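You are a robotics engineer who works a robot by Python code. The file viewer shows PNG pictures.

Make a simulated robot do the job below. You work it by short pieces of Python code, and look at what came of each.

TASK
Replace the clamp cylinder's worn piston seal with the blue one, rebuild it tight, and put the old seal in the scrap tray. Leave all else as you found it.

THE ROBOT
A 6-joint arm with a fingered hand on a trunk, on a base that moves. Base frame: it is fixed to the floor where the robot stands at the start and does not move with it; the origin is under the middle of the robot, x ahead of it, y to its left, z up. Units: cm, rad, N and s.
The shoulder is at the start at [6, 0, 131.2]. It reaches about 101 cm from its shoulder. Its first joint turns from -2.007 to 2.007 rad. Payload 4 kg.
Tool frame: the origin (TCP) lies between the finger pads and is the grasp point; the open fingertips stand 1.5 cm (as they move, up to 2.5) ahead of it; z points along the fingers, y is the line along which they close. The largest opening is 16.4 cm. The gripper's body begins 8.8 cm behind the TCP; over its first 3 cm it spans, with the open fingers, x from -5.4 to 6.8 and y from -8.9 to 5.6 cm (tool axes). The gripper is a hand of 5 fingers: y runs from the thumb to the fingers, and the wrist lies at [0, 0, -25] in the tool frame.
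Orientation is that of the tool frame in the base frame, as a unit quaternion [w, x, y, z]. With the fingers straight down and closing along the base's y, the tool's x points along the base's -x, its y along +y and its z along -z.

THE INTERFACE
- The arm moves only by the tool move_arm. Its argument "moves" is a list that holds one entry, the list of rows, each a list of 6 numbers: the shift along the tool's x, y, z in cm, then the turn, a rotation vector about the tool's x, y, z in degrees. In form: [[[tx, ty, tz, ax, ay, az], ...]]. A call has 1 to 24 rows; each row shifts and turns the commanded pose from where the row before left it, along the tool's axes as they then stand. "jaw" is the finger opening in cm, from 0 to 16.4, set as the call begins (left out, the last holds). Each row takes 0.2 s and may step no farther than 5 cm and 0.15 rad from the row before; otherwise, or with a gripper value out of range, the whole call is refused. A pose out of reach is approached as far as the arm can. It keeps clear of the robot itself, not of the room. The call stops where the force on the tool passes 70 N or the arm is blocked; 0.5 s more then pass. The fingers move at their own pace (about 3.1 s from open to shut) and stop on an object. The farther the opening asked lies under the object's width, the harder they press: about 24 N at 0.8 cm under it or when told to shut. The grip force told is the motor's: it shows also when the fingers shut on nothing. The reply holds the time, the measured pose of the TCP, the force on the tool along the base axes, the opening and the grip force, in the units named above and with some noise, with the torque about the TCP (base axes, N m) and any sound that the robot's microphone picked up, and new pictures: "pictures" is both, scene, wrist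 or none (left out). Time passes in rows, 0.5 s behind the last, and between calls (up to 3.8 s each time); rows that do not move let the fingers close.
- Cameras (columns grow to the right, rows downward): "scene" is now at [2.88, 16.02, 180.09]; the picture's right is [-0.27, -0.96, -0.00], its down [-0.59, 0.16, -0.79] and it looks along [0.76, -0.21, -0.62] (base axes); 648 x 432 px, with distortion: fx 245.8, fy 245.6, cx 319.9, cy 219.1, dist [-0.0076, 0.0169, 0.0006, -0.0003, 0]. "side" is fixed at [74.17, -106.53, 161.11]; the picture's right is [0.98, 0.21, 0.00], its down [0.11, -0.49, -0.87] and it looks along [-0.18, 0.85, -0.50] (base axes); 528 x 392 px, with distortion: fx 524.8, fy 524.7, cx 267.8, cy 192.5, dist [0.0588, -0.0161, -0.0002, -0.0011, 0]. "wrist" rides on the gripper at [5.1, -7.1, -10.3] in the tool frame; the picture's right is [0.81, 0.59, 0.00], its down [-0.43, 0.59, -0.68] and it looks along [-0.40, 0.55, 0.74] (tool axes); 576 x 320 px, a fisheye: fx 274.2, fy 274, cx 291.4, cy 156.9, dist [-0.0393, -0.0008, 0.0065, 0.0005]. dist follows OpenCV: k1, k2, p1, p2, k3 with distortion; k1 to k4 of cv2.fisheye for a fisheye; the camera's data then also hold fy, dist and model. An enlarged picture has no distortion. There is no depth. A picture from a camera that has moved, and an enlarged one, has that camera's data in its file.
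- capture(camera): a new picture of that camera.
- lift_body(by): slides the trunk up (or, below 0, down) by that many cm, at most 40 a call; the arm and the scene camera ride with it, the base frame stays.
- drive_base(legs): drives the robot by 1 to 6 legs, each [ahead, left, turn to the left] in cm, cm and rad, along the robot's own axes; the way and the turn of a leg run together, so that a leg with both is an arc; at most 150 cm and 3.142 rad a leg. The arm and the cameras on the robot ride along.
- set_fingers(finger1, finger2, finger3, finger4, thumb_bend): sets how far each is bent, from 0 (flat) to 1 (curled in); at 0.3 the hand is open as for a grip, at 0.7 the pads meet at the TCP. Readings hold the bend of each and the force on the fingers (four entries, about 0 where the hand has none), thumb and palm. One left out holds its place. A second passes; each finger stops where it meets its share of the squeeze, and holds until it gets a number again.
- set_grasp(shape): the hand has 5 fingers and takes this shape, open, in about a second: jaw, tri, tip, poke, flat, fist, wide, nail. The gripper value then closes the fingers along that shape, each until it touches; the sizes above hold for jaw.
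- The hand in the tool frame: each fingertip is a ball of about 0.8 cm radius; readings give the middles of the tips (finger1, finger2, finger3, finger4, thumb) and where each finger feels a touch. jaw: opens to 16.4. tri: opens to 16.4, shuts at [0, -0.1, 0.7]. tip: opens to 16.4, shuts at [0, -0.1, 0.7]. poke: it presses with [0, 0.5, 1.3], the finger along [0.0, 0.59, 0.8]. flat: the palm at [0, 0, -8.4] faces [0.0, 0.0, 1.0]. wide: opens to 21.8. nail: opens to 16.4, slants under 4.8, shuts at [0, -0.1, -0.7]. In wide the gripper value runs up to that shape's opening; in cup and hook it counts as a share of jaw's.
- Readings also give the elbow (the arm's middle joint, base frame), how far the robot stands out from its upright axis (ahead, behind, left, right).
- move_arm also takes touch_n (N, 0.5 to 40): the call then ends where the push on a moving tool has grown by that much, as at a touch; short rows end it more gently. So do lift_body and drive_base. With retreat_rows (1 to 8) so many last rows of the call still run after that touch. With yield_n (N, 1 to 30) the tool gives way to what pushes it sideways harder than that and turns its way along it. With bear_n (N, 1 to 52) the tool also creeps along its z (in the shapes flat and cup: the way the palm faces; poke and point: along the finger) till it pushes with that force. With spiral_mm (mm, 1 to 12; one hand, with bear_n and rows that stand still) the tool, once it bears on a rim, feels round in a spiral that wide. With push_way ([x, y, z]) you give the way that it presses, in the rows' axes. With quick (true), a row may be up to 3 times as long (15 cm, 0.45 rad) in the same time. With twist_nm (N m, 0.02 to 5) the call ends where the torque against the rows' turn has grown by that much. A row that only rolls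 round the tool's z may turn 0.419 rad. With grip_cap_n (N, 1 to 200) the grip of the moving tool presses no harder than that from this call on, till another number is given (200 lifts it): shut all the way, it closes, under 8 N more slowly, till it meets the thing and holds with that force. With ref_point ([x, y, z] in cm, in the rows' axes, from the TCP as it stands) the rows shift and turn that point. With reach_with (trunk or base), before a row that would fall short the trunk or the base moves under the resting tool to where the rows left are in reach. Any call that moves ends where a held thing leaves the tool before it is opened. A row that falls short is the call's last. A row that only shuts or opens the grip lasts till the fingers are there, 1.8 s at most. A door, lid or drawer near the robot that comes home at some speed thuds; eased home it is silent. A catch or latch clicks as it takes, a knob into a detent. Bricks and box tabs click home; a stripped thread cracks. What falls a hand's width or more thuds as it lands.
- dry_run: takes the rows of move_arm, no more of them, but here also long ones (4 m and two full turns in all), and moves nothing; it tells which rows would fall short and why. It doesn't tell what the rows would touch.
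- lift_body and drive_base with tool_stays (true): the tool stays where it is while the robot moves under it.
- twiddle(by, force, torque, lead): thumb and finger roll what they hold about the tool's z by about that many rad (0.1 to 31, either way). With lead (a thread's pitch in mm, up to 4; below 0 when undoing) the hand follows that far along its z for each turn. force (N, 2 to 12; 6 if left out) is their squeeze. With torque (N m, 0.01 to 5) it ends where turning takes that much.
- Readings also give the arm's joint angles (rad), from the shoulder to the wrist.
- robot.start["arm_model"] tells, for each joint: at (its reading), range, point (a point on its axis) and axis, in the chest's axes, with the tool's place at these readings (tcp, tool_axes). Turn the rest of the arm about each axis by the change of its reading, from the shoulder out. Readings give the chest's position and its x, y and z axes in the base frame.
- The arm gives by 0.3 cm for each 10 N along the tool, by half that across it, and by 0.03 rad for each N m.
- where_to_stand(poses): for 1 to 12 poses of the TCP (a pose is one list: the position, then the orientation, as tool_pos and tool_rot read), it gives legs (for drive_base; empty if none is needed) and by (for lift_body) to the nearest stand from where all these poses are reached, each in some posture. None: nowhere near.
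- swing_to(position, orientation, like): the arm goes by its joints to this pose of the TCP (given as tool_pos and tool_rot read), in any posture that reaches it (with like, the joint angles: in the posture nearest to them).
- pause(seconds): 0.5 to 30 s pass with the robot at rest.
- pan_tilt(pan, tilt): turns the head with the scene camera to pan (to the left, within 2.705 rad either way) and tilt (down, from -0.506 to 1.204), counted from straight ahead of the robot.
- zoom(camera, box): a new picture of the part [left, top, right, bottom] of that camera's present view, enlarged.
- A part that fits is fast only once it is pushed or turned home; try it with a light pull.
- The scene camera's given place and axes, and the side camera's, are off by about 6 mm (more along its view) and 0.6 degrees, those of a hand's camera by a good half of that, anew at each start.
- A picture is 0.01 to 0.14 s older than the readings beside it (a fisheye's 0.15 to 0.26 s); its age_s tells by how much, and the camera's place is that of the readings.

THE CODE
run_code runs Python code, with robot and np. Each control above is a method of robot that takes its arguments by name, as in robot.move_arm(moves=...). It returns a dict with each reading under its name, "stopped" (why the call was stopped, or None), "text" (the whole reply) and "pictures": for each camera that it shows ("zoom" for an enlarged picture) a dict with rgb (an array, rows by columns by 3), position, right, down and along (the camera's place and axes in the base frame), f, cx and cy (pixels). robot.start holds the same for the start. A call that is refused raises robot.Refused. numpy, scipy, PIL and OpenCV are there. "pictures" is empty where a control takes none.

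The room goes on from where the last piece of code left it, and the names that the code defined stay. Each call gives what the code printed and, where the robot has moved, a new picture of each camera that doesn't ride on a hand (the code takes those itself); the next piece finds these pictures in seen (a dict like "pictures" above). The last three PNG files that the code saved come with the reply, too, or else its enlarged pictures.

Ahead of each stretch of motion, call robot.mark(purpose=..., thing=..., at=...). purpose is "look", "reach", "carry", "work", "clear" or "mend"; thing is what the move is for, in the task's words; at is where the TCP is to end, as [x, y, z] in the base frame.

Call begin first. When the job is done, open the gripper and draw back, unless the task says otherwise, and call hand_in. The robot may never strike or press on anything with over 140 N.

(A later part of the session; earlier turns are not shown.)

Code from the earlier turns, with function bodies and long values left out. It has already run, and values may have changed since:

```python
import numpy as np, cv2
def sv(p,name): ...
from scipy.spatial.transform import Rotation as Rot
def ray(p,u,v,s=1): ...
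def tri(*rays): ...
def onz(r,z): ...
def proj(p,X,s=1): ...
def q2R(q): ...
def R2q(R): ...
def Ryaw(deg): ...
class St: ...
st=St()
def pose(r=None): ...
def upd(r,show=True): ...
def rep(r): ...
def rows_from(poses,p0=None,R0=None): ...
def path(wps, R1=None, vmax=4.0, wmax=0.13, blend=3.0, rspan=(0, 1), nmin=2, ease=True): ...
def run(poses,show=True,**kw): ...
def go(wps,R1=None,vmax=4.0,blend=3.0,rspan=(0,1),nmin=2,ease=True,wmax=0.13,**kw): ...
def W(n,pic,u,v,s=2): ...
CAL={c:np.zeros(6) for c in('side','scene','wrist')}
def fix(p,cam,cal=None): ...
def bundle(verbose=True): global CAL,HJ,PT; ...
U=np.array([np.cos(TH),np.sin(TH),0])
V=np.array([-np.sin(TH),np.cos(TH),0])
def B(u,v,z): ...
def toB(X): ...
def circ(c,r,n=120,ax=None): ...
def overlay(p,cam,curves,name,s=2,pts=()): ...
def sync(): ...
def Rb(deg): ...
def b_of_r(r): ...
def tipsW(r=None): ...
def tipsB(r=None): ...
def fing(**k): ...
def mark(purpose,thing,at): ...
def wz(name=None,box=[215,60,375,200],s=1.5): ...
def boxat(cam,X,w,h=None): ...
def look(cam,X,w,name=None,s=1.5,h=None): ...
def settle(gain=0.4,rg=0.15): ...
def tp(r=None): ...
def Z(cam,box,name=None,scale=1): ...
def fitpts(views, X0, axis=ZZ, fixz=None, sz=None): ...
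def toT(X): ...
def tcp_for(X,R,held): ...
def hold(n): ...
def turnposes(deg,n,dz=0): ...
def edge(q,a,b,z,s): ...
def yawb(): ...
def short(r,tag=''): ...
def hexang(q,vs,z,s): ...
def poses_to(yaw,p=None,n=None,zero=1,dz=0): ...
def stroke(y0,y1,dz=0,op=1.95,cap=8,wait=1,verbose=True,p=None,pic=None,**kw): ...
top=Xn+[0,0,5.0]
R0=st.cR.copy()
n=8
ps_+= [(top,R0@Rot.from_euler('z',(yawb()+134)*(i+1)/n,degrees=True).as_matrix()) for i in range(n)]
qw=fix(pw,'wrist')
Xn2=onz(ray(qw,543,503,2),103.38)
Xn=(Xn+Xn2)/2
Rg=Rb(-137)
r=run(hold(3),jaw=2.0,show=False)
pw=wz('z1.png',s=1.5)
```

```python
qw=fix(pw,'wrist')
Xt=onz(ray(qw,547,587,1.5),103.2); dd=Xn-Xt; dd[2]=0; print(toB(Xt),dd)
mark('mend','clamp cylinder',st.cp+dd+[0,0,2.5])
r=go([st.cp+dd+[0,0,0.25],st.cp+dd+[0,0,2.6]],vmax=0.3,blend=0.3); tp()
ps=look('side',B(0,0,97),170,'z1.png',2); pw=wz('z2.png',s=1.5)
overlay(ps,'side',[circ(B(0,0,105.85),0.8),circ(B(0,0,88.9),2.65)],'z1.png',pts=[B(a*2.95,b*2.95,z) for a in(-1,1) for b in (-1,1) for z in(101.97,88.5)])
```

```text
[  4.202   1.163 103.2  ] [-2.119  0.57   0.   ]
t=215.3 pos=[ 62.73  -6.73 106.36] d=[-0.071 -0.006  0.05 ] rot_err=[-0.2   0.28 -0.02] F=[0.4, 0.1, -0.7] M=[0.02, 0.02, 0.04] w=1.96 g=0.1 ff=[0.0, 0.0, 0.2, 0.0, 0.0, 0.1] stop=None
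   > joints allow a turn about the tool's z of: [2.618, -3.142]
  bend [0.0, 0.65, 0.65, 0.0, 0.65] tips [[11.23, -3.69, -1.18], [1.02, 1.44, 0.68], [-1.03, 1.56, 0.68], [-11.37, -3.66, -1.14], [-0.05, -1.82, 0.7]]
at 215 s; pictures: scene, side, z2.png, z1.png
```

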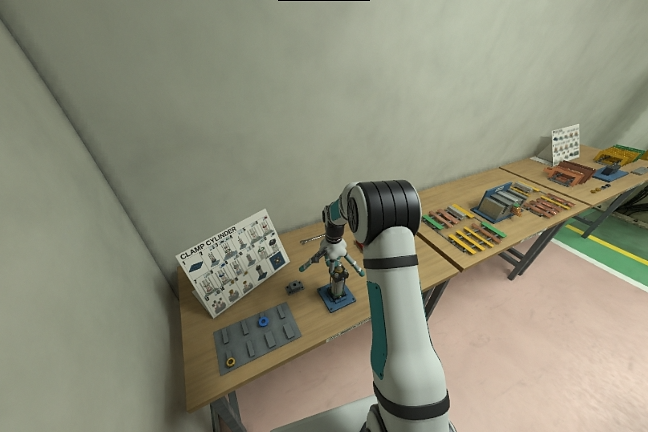

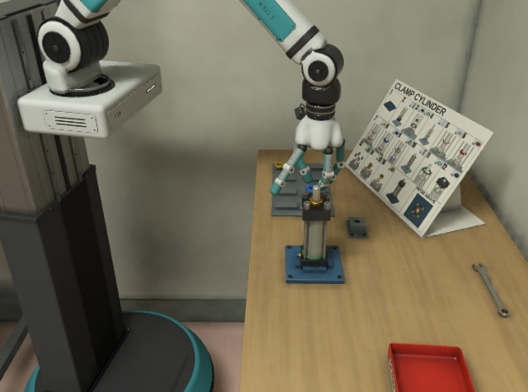

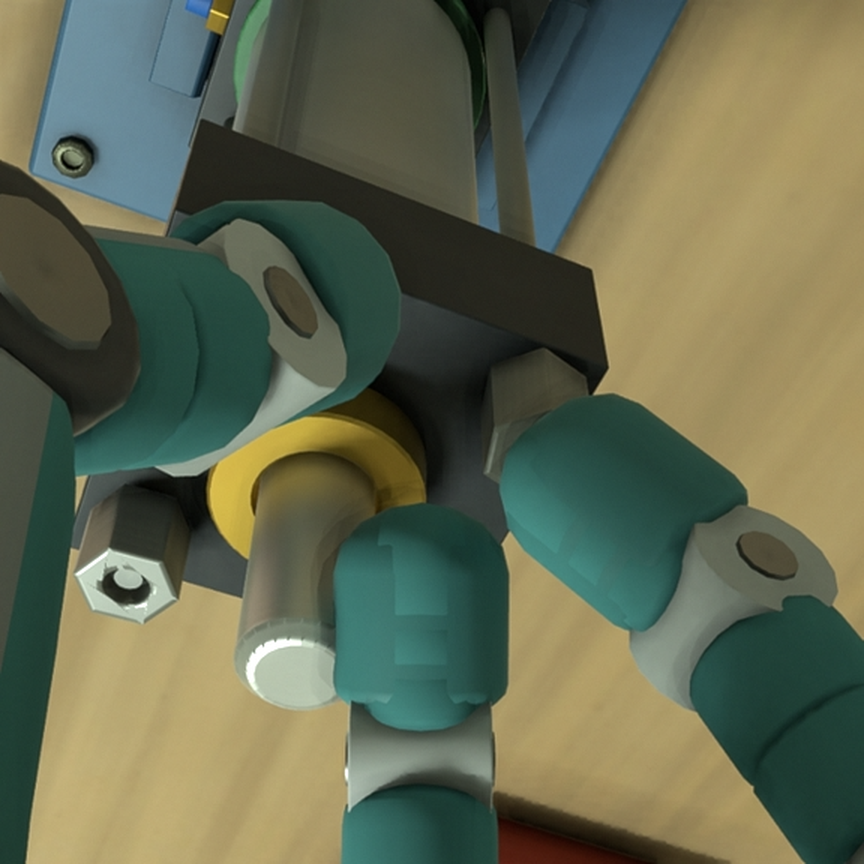

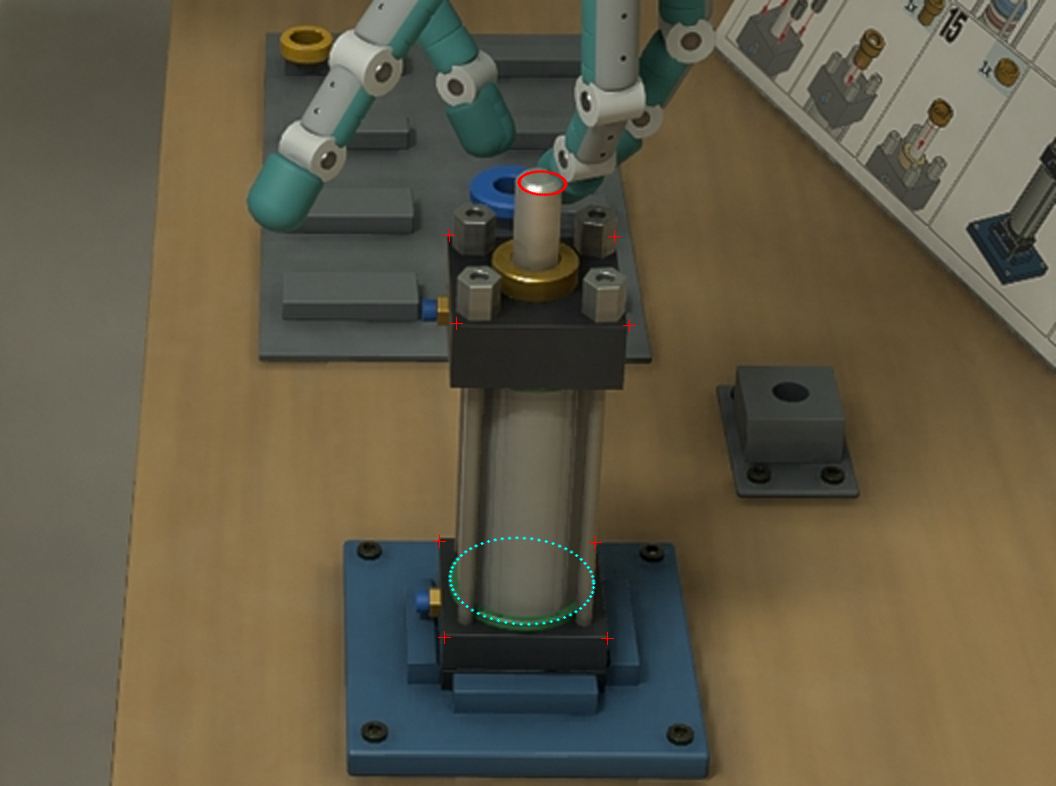

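```python
settle(0.6,0.3)
Rg=Rb(-137)
mark('reach','tie-rod nut',Xn+0.55*Rg[:,1]+[0,0,0.33])
r=go([st.cp+1.4*U+0.2*V,Xn+0.55*Rg[:,1]+[0,0,2.1]],Rg,vmax=0.8,blend=0.6,jaw=3.0,show=False); short(r); tp()
r=upd(robot.pause(seconds=0.5),False)
pw=wz('z1.png',s=2)
```

```text
t=217.2 B=[  2.51   1.78 105.67] F=[0.2, 0.4, 0.6] Mz=0.03 w=2.96 g=0.1 ff=[0.1, 0.0, 0.0] 
  bend [0.0, 0.63, 0.63, 0.0, 0.63] tips [[11.23, -3.69, -1.18], [1.38, 1.79, 0.75], [-1.3, 1.89, 0.75], [-11.37, -3.66, -1.14], [-0.03, -2.35, 0.72]]
at 218 s; pictures: scene, side, z1.png
```

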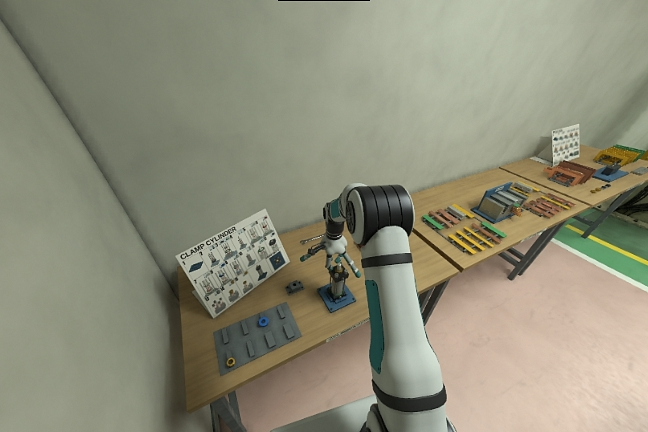

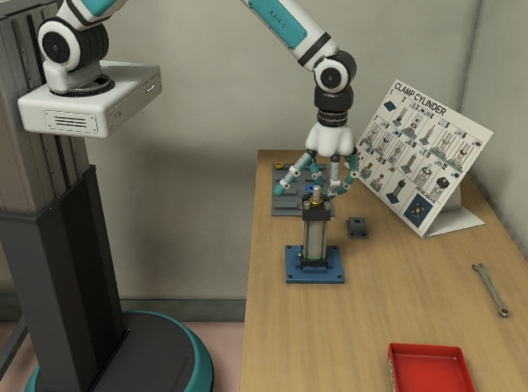

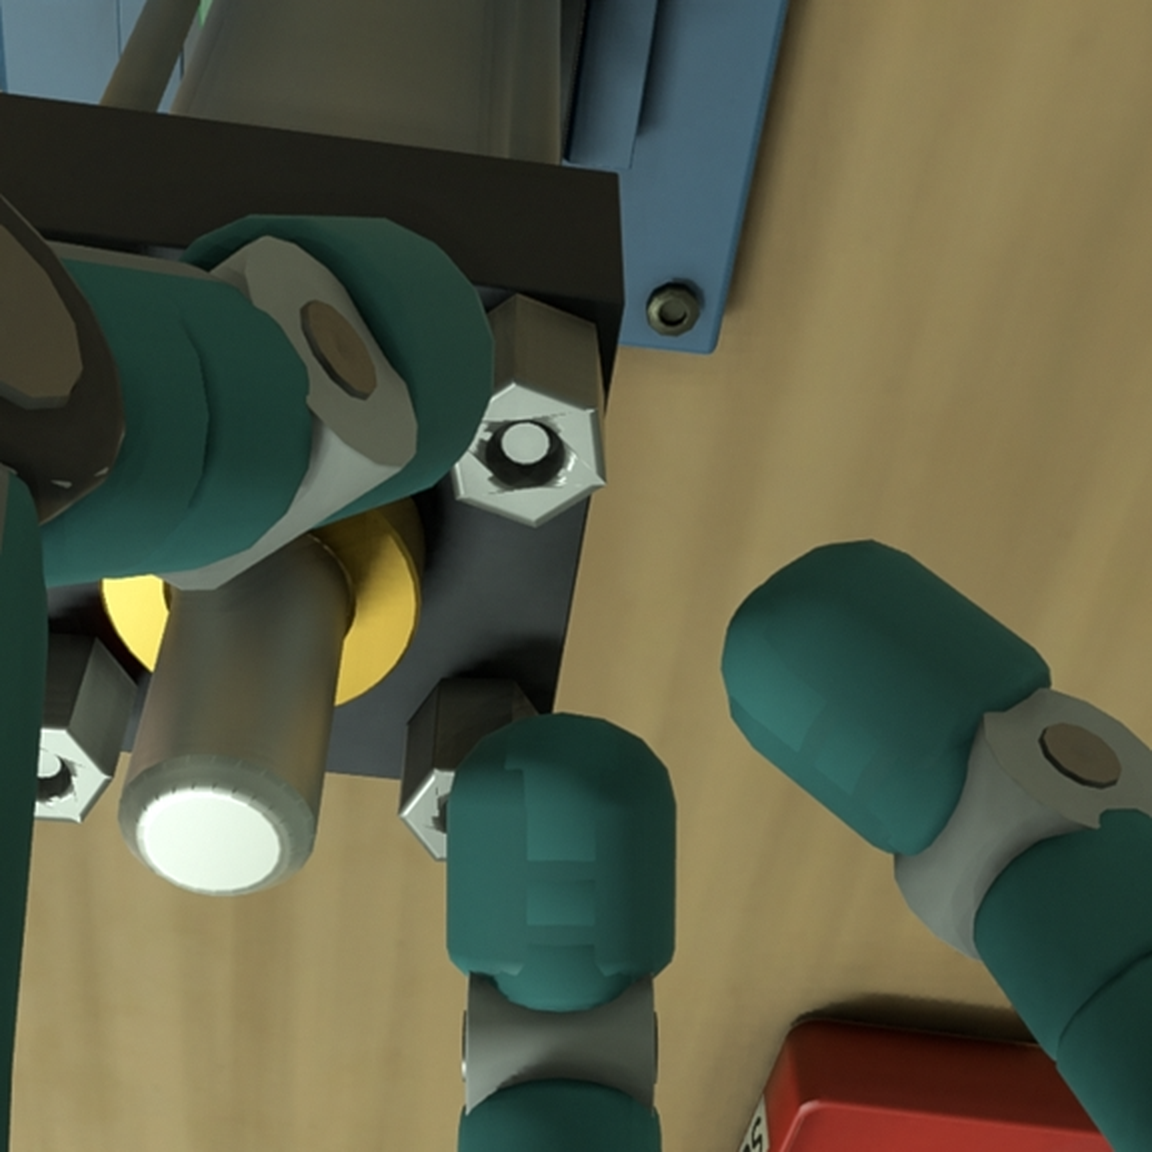

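```python
qw=fix(pw,'wrist')
Xn=onz(ray(qw,527,454,2),103.38); print(toB(Xn),hexang(qw,[(516,383),(596,411),(606,483),(536,526),(454,497)],103.38,2))
settle(0.7,0.3)
Rg=Rb(-138)
r=go([Xn+[0,0,0.33]+0.55*Rg[:,1]],Rg,vmax=0.7,show=False); short(r); print('nut in tool',toT(Xn))
mark('work','tie-rod nut',st.cp)
r=run(hold(3),jaw=0,grip_cap_n=15,show=False); short(r); tp(); print(r.get('touch'))
def about(X,deg,n,dz=0):
    out=[]
    for i in range(n):
        Q=Rot.from_euler('z',deg*(i+1)/n,degrees=True).as_matrix(); c=np.array([X[0],X[1],st.cp[2]])
        out.append((c+Q@(st.cp-c)+[0,0,dz*(i+1)/n],Q@st.cR))
    return out
for k in range(3):
    f=np.array(r['fingertips'])
    if np.hypot(*r['force'][:2])>4.0 or r['stopped'] or r['finger forces'][4]<2 or f[1,0]-f[2,0]>1.5: break
    r=run(about(Xn,14,2),show=False); short(r); tp(); print(r.get('touch'))
r=run(hold(3),jaw=2.8,show=False); short(r)
pw=wz('z1.png',s=1.5); ps=look('side',B(0,0,104),60,'z3.png',1.5)
```

```text
[  2.189   2.15  103.38 ] (np.float64(-15.4), array([0.71, 0.71, 0.75, 0.76]))
 t=219.3 B=[  2.61   1.71 103.73] F=[0.0, 1.3, 3.9] Mz=-0.02 w=2.91 g=0.0 ff=[0.0, 4.9, 0.0] 
nut in tool [-0.014 -0.607  0.349]
 t=220.8 B=[  2.78   1.8  104.  ] F=[2.8, 0.5, 2.1] Mz=0.0 w=0.77 g=2.9 ff=[3.7, 2.3, 2.7] 
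  bend [0.0, 0.69, 0.7, 0.0, 0.65] tips [[11.2, -3.56, -0.96], [0.53, 0.39, 0.82], [-0.29, 0.38, 0.86], [-11.26, -3.63, -1.11], [0.02, -1.62, 0.65]]
[None, [0.14, 0.13, 0.86], [-0.13, 0.02, 0.85], None, [-0.13, -1.3, 0.59]]
 t=222.5 B=[  2.63   2.02 103.57] F=[-0.7, 1.9, -0.2] Mz=0.01 w=0.0 g=0.1 ff=[0.0, 0.1, 0.0] stopped in row 2: the held thing left the tool; the commanded pose is now the measured one
  bend [0.05, 0.69, 0.67, 0.0, 0.69] tips [[10.86, -3.51, -0.79], [0.44, 0.18, 0.93], [-0.45, 0.38, 1.07], [-11.33, -3.77, -1.14], [0.03, -1.1, 0.67]]
None
 t=224.3 B=[  2.65   1.99 103.61] F=[-0.4, 0.5, 1.6] Mz=0.01 w=2.8 g=0.1 ff=[0.0, 0.0, 0.0]
at 224 s; pictures: scene, side, z1.png, z3.png
```

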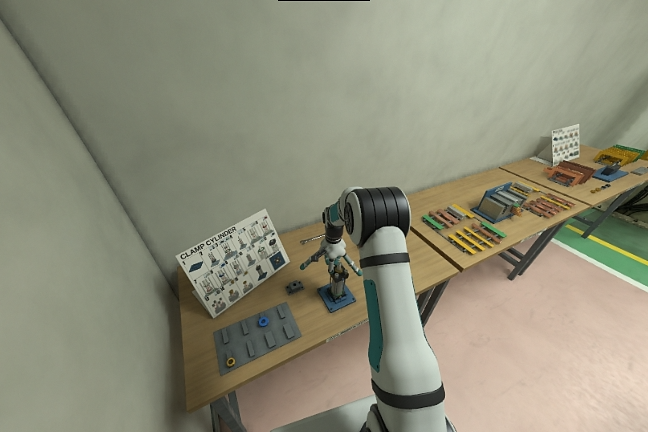

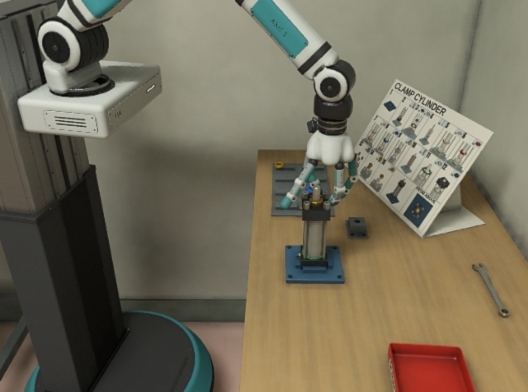

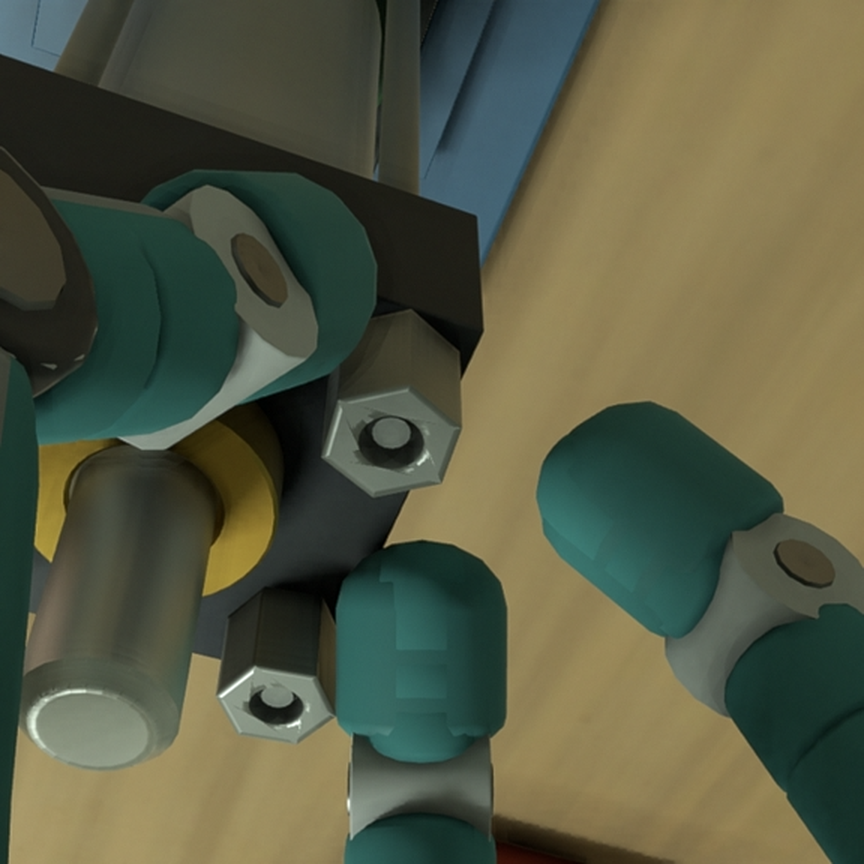

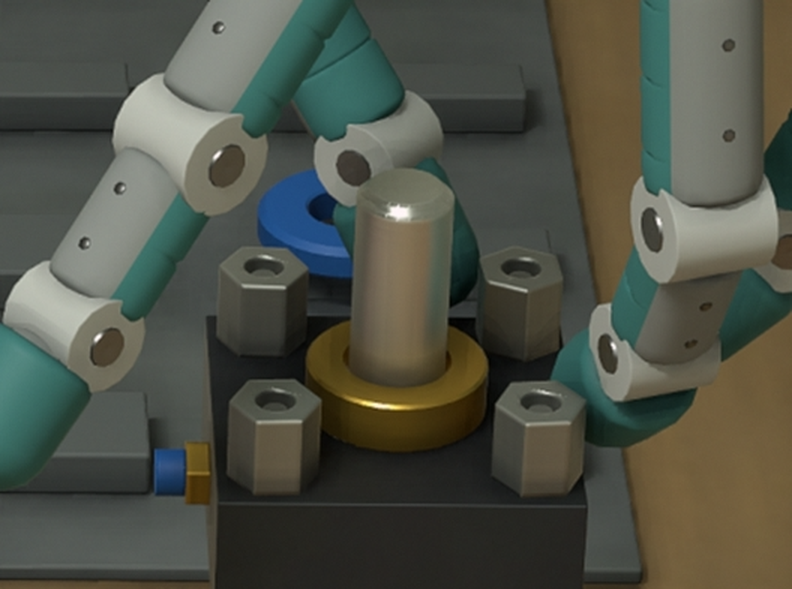

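```python
pw=wz('z1.png',s=2)
settle(0.8,0.3)
mark('mend','tie-rod nut',Xn+[0,0,2.0])
r=go([st.cp+[0,0,1.3],Xn+[0,0,2.1]],Rb(-144),vmax=0.8,blend=0.4,rspan=(0.45,1),show=False); short(r)
r=upd(robot.pause(seconds=0.5),False)
pw=wz('z1.png',s=2)
r=fing(finger2=0.72,finger3=0.72,thumb_bend=0.72)
r=upd(robot.pause(seconds=0.5),False); tp()
wz('z2.png',s=1.5); ps=look('side',B(1,1,104),60,'z3.png',1.5)
```

```text
t=226.3 B=[  2.19   1.97 105.53] F=[0.2, 1.0, 0.7] Mz=0.01 w=2.77 g=0.0 ff=[0.0, 0.1, 0.0] 
t=228.1 pos=[ 64.97  -7.51 105.52] d=[ 0.035 -0.17   0.04 ] rot_err=[ 0.16  0.2  -0.37] F=[0.6, 0.4, -0.7] M=[0.0, 0.02, -0.02] w=10.3 g=0.0 ff=[0.0, 0.0, 0.1, 0.0, 0.0, 0.0] stop=None
   > mean force: [-0.25, 0.0, -0.2]
  bend [0.0, 0.68, 0.69, 0.0, 0.71] tips [[11.26, -3.69, -1.07], [0.68, 0.9, 0.64], [-0.73, 0.79, 0.74], [-11.32, -3.65, -1.07], [0.07, -0.4, 0.51]]
  bend [0.0, 0.69, 0.7, 0.0, 0.71] tips [[11.26, -3.69, -1.07], [0.61, 0.77, 0.53], [-0.67, 0.69, 0.67], [-11.32, -3.65, -1.07], [0.02, -0.52, 0.5]]
at 229 s; pictures: scene, side, z1.png, z2.png, z3.png
```

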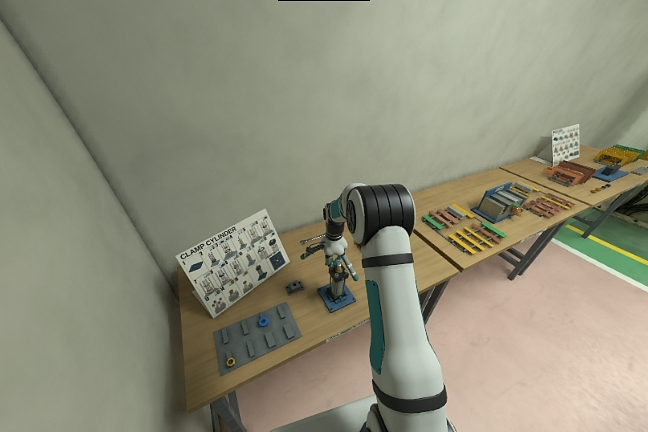

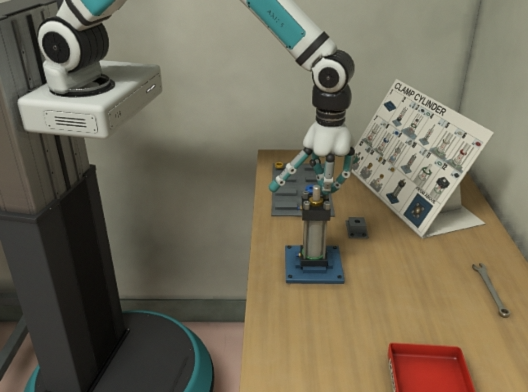

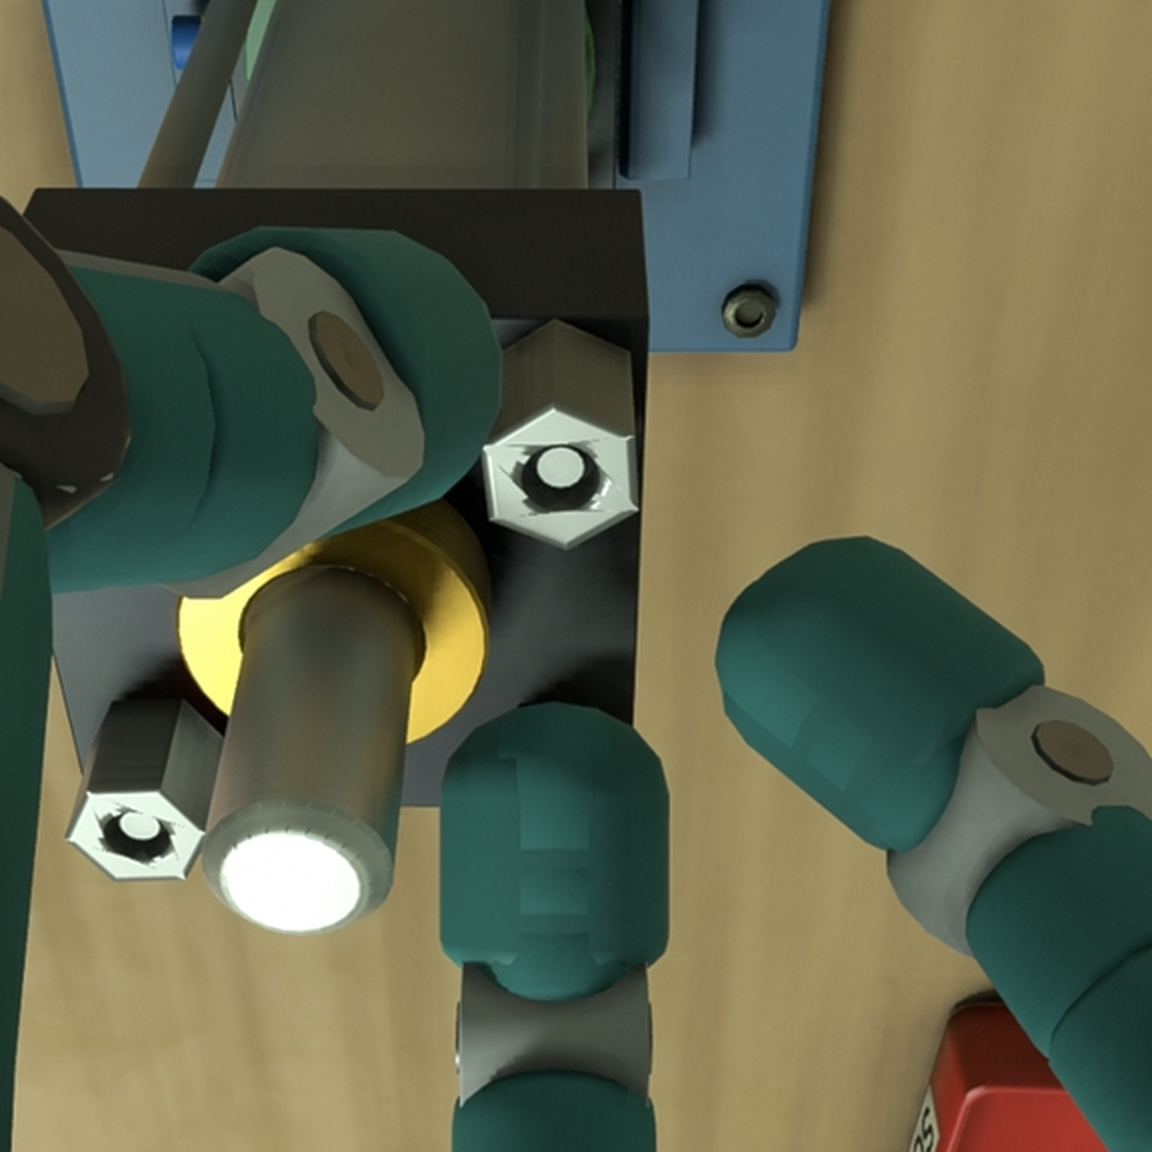

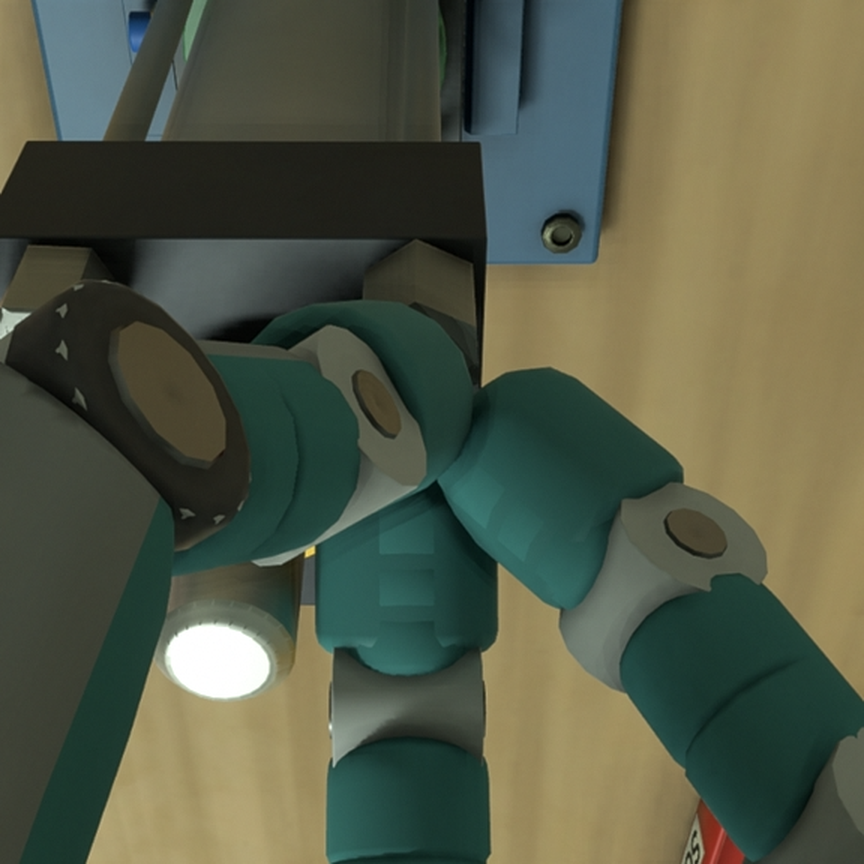

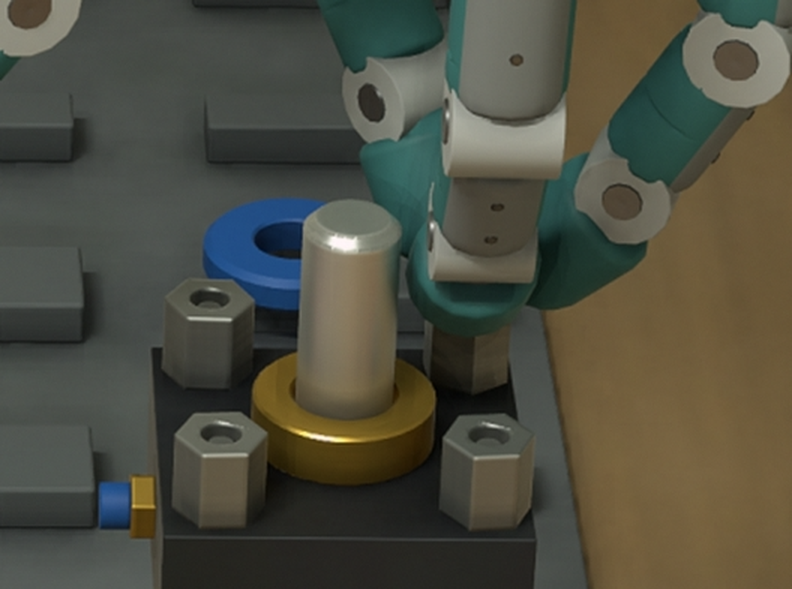

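```python
qw=fix(pw,'wrist')
Xn=onz(ray(qw,561,478,2),103.38); print(toB(Xn),hexang(qw,[(555,406),(634,437),(639,511),(566,549),(488,520),(482,449)],103.38,2))
def circum(r=None):
    f=np.array((r or st.r)['fingertips'])[[1,2,4],:2]; A=2*(f[1:]-f[0]); b=(f[1:]**2).sum(1)-(f[0]**2).sum(); c=np.linalg.solve(A,b); return c,np.linalg.norm(f[0]-c)
r=fing(finger2=0.74,finger3=0.74); c,rad=circum(); print(c,rad)
settle(1.0,0.3)
tg=Xn-st.cR[:,0]*c[0]-st.cR[:,1]*c[1]+[0,0,1.6]
mark('work','tie-rod nut',tg)
r=run([(tg,st.cR)],show=False); short(r); print('nut in tool',toT(Xn),circum())
r=run(hold(4),bear_n=14,show=False); short(r); tp(); print(r['moment'],r.get('touch'),'nut in tool',toT(Xn))
```

```text
[  2.096   2.096 103.38 ] (np.float64(-25.7), array([0.73, 0.75, 0.75, 0.75, 0.72]))
t=229.5 pos=[ 64.97  -7.51 105.52] d=[ 0.035 -0.17   0.04 ] rot_err=[ 0.16  0.2  -0.37] F=[-0.4, 0.4, -0.4] M=[-0.02, 0.01, 0.03] w=10.25 g=0.0 ff=[0.0, 0.0, 0.0, 0.0, 0.1, 0.0] stop=None
   > mean force: [0.19, -0.1, 0.05]
  bend [0.0, 0.7, 0.7, 0.0, 0.7] tips [[11.26, -3.69, -1.07], [0.6, 0.61, 0.57], [-0.67, 0.42, 0.61], [-11.32, -3.65, -1.07], [0.0, -0.57, 0.62]]
[0.018 0.164] 0.7338186438792212
 t=230.3 B=[  1.91   2.33 104.92] F=[-0.1, 0.6, 0.5] Mz=0.03 w=10.24 g=0.0 ff=[0.1, 0.0, 0.0] 
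nut in tool [0.014 0.298 1.539] (array([0.018, 0.164]), np.float64(0.7338186438792212))
 t=231.4 B=[  2.02   2.2  104.9 ] F=[-0.1, -1.1, 13.9] Mz=-0.01 w=10.23 g=5.6 ff=[10.8, 0.0, 0.0] 
  bend [0.0, 0.71, 0.71, 0.0, 0.7] tips [[11.26, -3.69, -1.07], [0.67, 0.46, 0.56], [-0.61, 0.45, 0.48], [-11.32, -3.65, -1.07], [-0.08, -0.7, 0.58]]
[-0.06, -0.05, -0.01] [None, [0.18, 0.45, 0.92], None, None, None] nut in tool [-0.008  0.128  1.52 ]
at 231 s; pictures: scene, side
```

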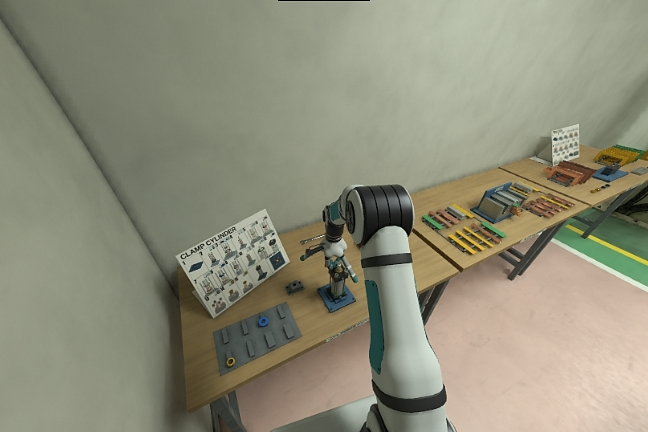

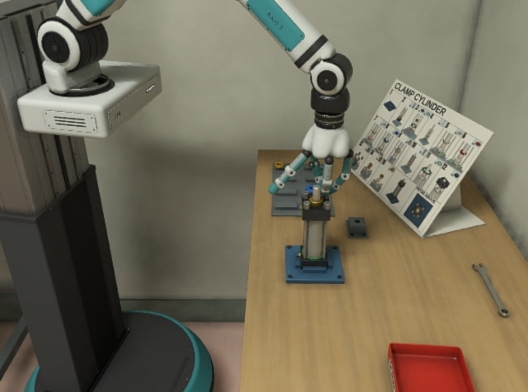

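```python
r=run(hold(3),bear_n=42,show=False); short(r); print(r['moment'],r['fingertips'][1:3],r['fingertips'][4],'nut in tool',toT(Xn))
for k in range(4):
    if r['tool_pos'][2]<104.55 or r['stopped']: break
    st.cp=pose()[0]
    r=run(about(Xn,13,2),bear_n=42,show=False); short(r); print(r['moment'],r['fingertips'][1:3],r['fingertips'][4],'nut in tool',toT(Xn))
pw=wz('z1.png',s=1.5); ps=look('side',B(1,1,104),50,'z3.png',1.5)
```

```text
t=232.4 B=[  2.12   2.24 104.71] F=[-0.2, -2.0, 37.9] Mz=0.02 w=10.24 g=29.2 ff=[20.5, 20.0, 17.3] 
[-0.07, -0.02, 0.02] [[0.66, 0.39, 0.44], [-0.64, 0.27, 0.34]] [0.01, -0.62, 0.51] nut in tool [-0.112  0.085  1.33 ]
 t=233.2 B=[  2.08   2.27 104.8 ] F=[-0.8, 0.8, 41.3] Mz=-0.08 w=10.24 g=34.6 ff=[19.9, 20.5, 28.2] 
[0.0, -0.02, -0.08] [[0.54, 0.54, 0.31], [-0.85, 0.27, 0.29]] [-0.01, -0.59, 0.46] nut in tool [-0.133  0.113  1.421]
 t=234.0 B=[  2.08   2.19 104.69] F=[-1.4, 2.1, 40.2] Mz=-0.08 w=10.24 g=24.4 ff=[0.1, 20.0, 28.2] 
[0.03, 0.04, -0.08] [[0.54, 0.54, 0.31], [-0.85, 0.27, 0.29]] [-0.01, -0.59, 0.46] nut in tool [-0.082  0.039  1.31 ]
 t=234.9 B=[  2.07   2.19 104.65] F=[-1.2, 2.3, 40.2] Mz=-0.09 w=10.25 g=32.3 ff=[18.8, 18.8, 26.8] 
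[0.0, 0.07, -0.09] [[0.43, 0.48, 0.27], [-0.84, 0.18, 0.25]] [-0.01, -0.59, 0.46] nut in tool [-0.083  0.034  1.271]
 t=235.7 B=[  2.05   2.47 104.62] F=[-0.5, 4.1, 42.9] Mz=-0.05 w=10.25 g=33.4 ff=[22.6, 17.8, 26.8] 
[0.0, 0.06, -0.05] [[0.41, 0.44, 0.18], [-0.77, 0.14, 0.18]] [-0.02, -0.57, 0.31] nut in tool [-0.38   0.053  1.239]
at 236 s; pictures: scene, side, z1.png, z3.png
```

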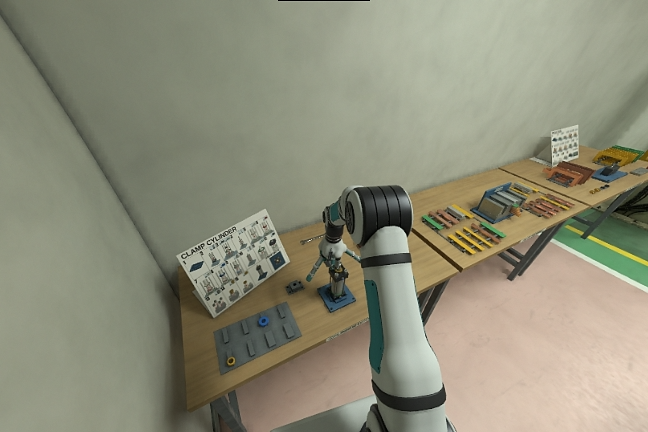

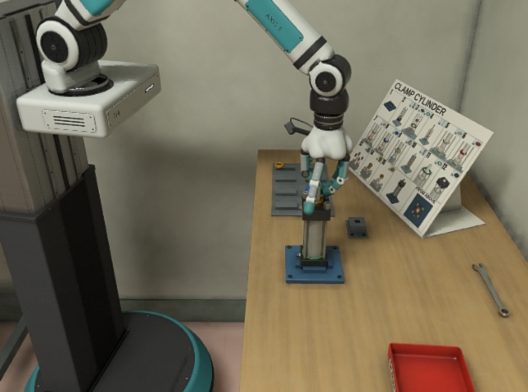

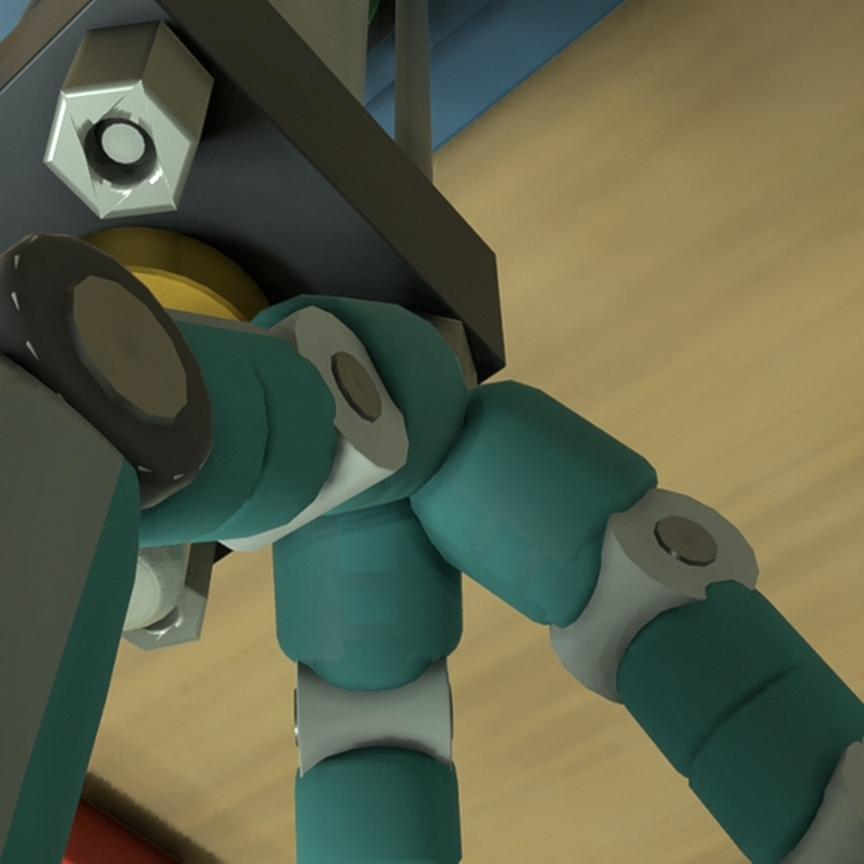

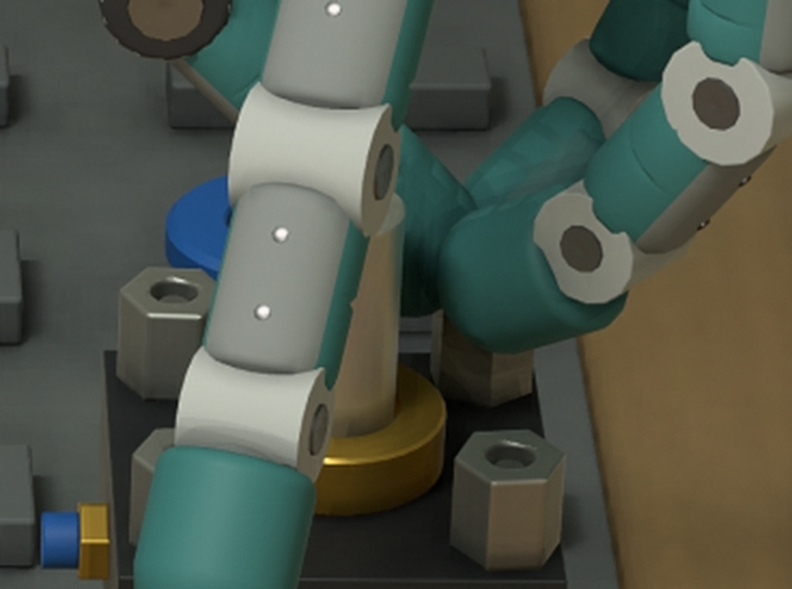

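```python
st.cp=pose()[0]-[0,0,1.3]
p1=Xn+[0,0,2.2]
ps_=[(st.cp+[0,0,1.2],st.cR),(st.cp+[0,0,2.0],st.cR),(p1,st.cR)]
r=run(ps_,show=False)
r=run(poses_to(-146,zero=0),show=False); short(r)
r=upd(robot.pause(seconds=0.5),False); tp()
ps=look('side',B(1,1,103),44,'z3.png',2); pw=wz('z1.png',s=2)
```

```text
t=238.0 B=[  1.8    2.05 104.87] F=[-0.6, 0.0, 0.3] Mz=0.0 w=10.24 g=0.5 ff=[0.0, 0.1, 0.1] 
  bend [0.0, 0.71, 0.71, 0.0, 0.69] tips [[11.26, -3.69, -1.07], [0.58, 0.51, 0.37], [-0.75, 0.48, 0.34], [-11.32, -3.65, -1.07], [0.05, -0.71, 0.51]]
at 238 s; pictures: scene, side, z3.png, z1.png
```

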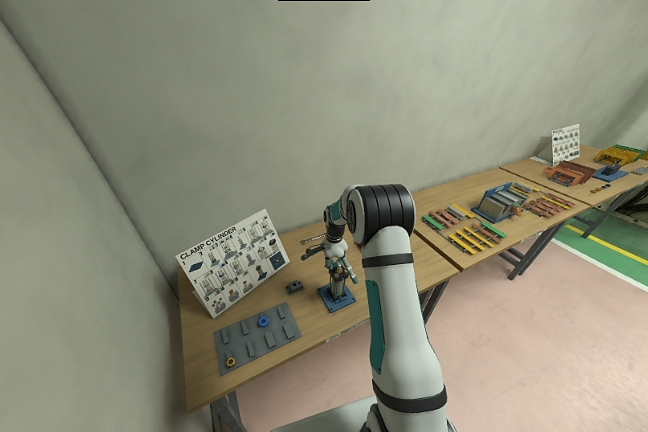

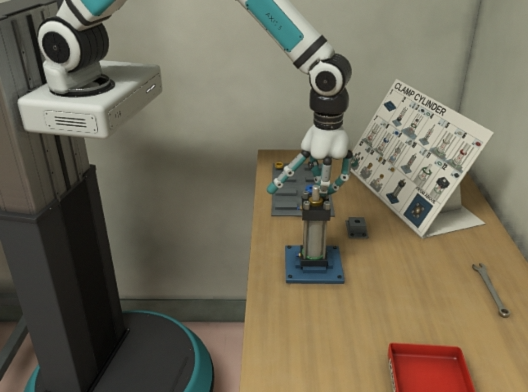

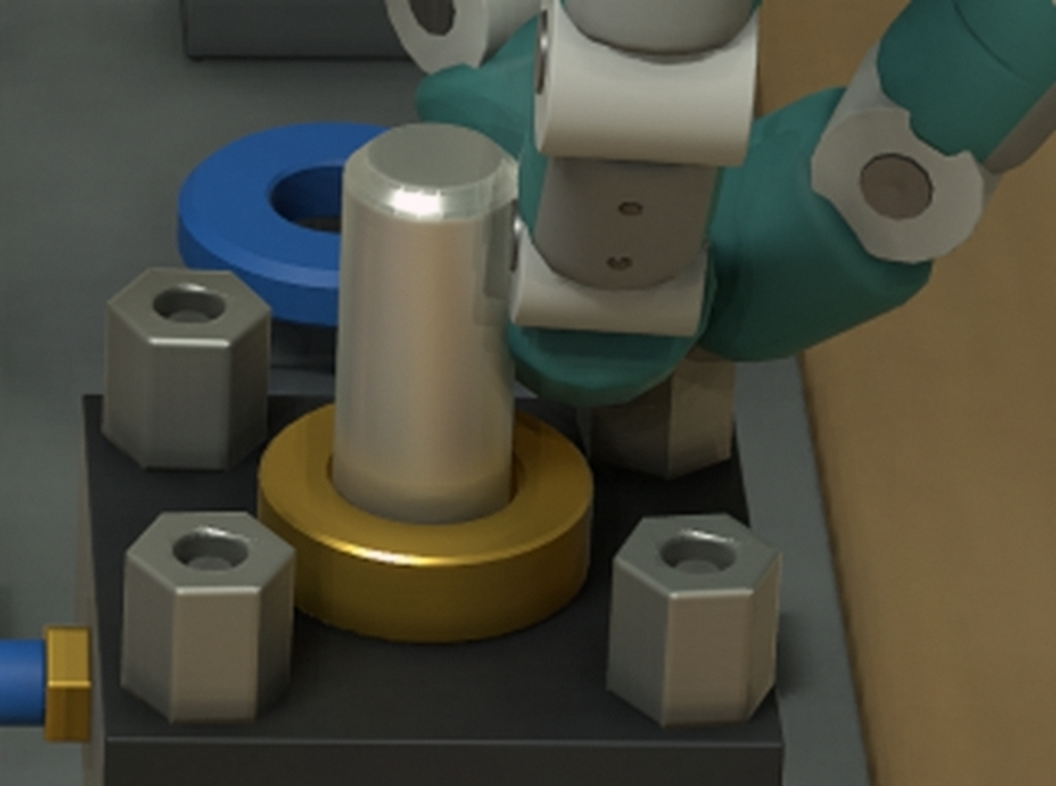

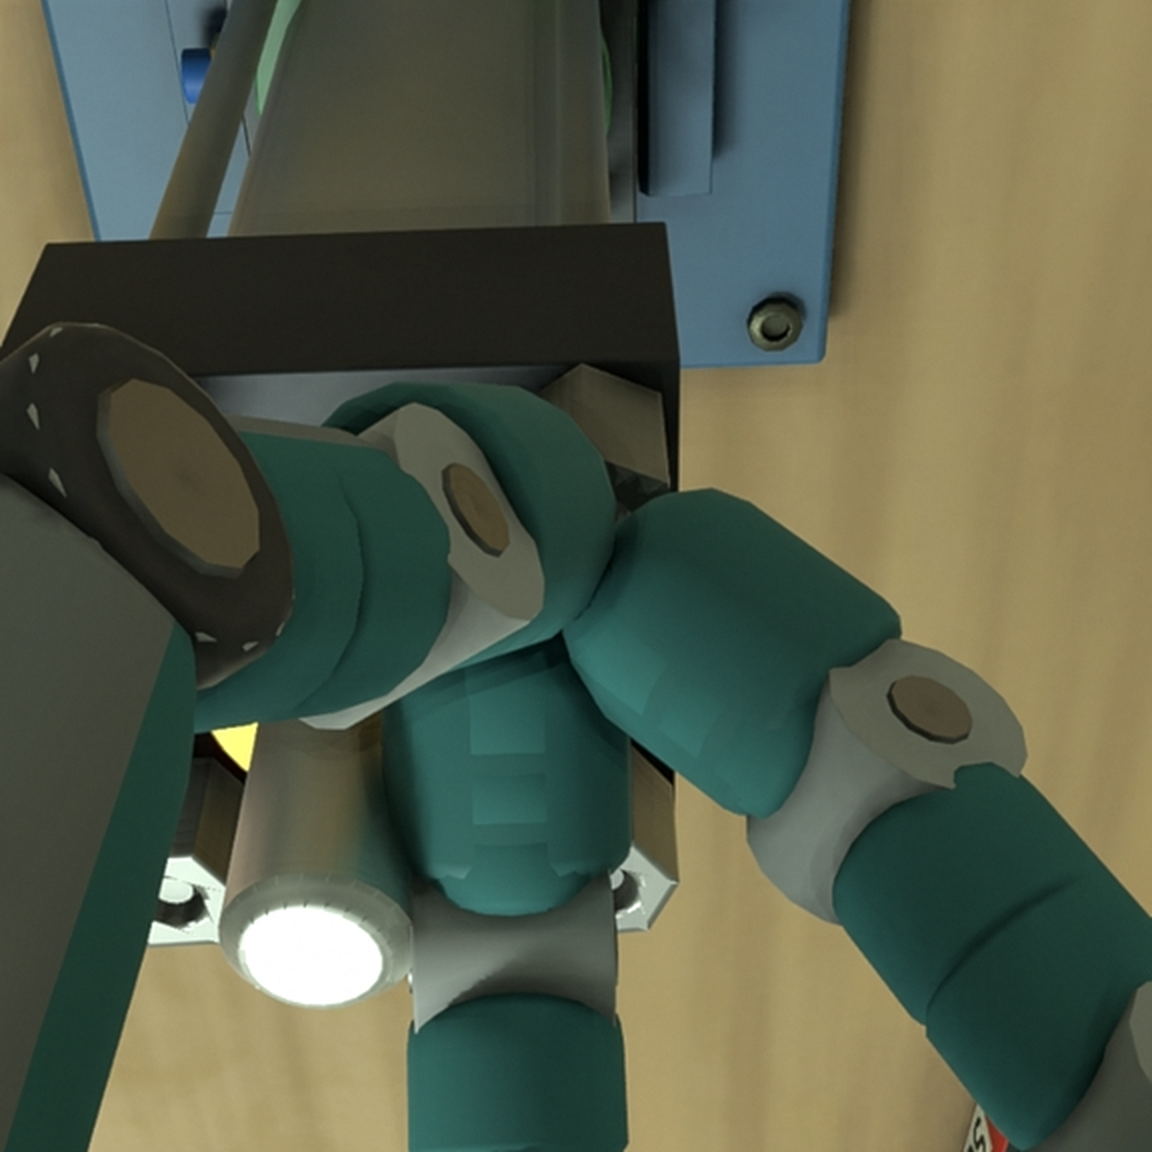

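```python
settle(1.0,0.3)
mark('work','tie-rod nut',Xn+[0,0,0.38])
r=run([(Xn+[0,0,2.0],st.cR)]+[(Xn+[0,0,2.0],st.cR)]+[(Xn+[0,0,2.0],Rb(-140))],jaw=2.0,show=False); short(r)
settle(0.7,0.3)
r=go([Xn+[0,0,0.38]],Rb(-136),vmax=0.7,show=False); short(r)
r=run(hold(3),jaw=0,grip_cap_n=8,show=False); short(r); tp(); print(r.get('touch'))
r=run(poses_to(-101,zero=0,n=3),show=False); short(r); tp(); print(r.get('touch'))
r=run(hold(2),jaw=2.0,show=False); short(r)
pw=wz('z1.png',s=2); ps=look('side',B(1,1,103),44,'z3.png',1.5)
```

```text
t=239.4 B=[  2.04   2.07 105.39] F=[-0.1, -0.4, 0.0] Mz=0.02 w=2.03 g=0.1 ff=[0.0, 0.1, 0.0] 
 t=240.5 B=[  2.14   2.11 103.72] F=[-0.5, -0.1, -0.4] Mz=0.03 w=2.07 g=0.0 ff=[0.1, 0.0, 0.1] 
 t=242.0 B=[  2.14   2.16 103.71] F=[-0.3, 1.3, 0.2] Mz=-0.03 w=0.84 g=5.5 ff=[2.4, 3.3, 4.9] 
  bend [0.15, 0.69, 0.69, 0.14, 0.68] tips [[10.31, -3.39, -0.27], [0.75, 0.89, 0.64], [-0.64, 0.86, 0.56], [-10.35, -3.36, -0.35], [0.05, -1.18, 0.63]]
[None, [0.32, 0.57, 0.64], [-0.33, 0.56, 0.58], None, [-0.13, -0.71, 0.63]]
 t=243.1 B=[  2.12   2.08 103.71] F=[-0.3, -1.6, -1.3] Mz=-0.04 w=0.72 g=6.1 ff=[2.6, 1.9, 4.5] 
  bend [0.26, 0.69, 0.7, 0.26, 0.68] tips [[8.99, -2.92, 0.46], [0.53, 0.92, 0.65], [-0.51, 0.66, 0.42], [-9.04, -2.93, 0.43], [0.0, -1.04, 0.62]]
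[None, [0.42, 0.67, 0.65], [-0.31, 0.45, 0.5], None, [0.08, -0.69, 0.62]]
 t=244.8 B=[  2.14   2.15 103.73] F=[0.4, 0.1, -0.2] Mz=0.01 w=2.02 g=0.0 ff=[0.0, 0.1, 0.0]
at 245 s; pictures: scene, side, z1.png, z3.png
```

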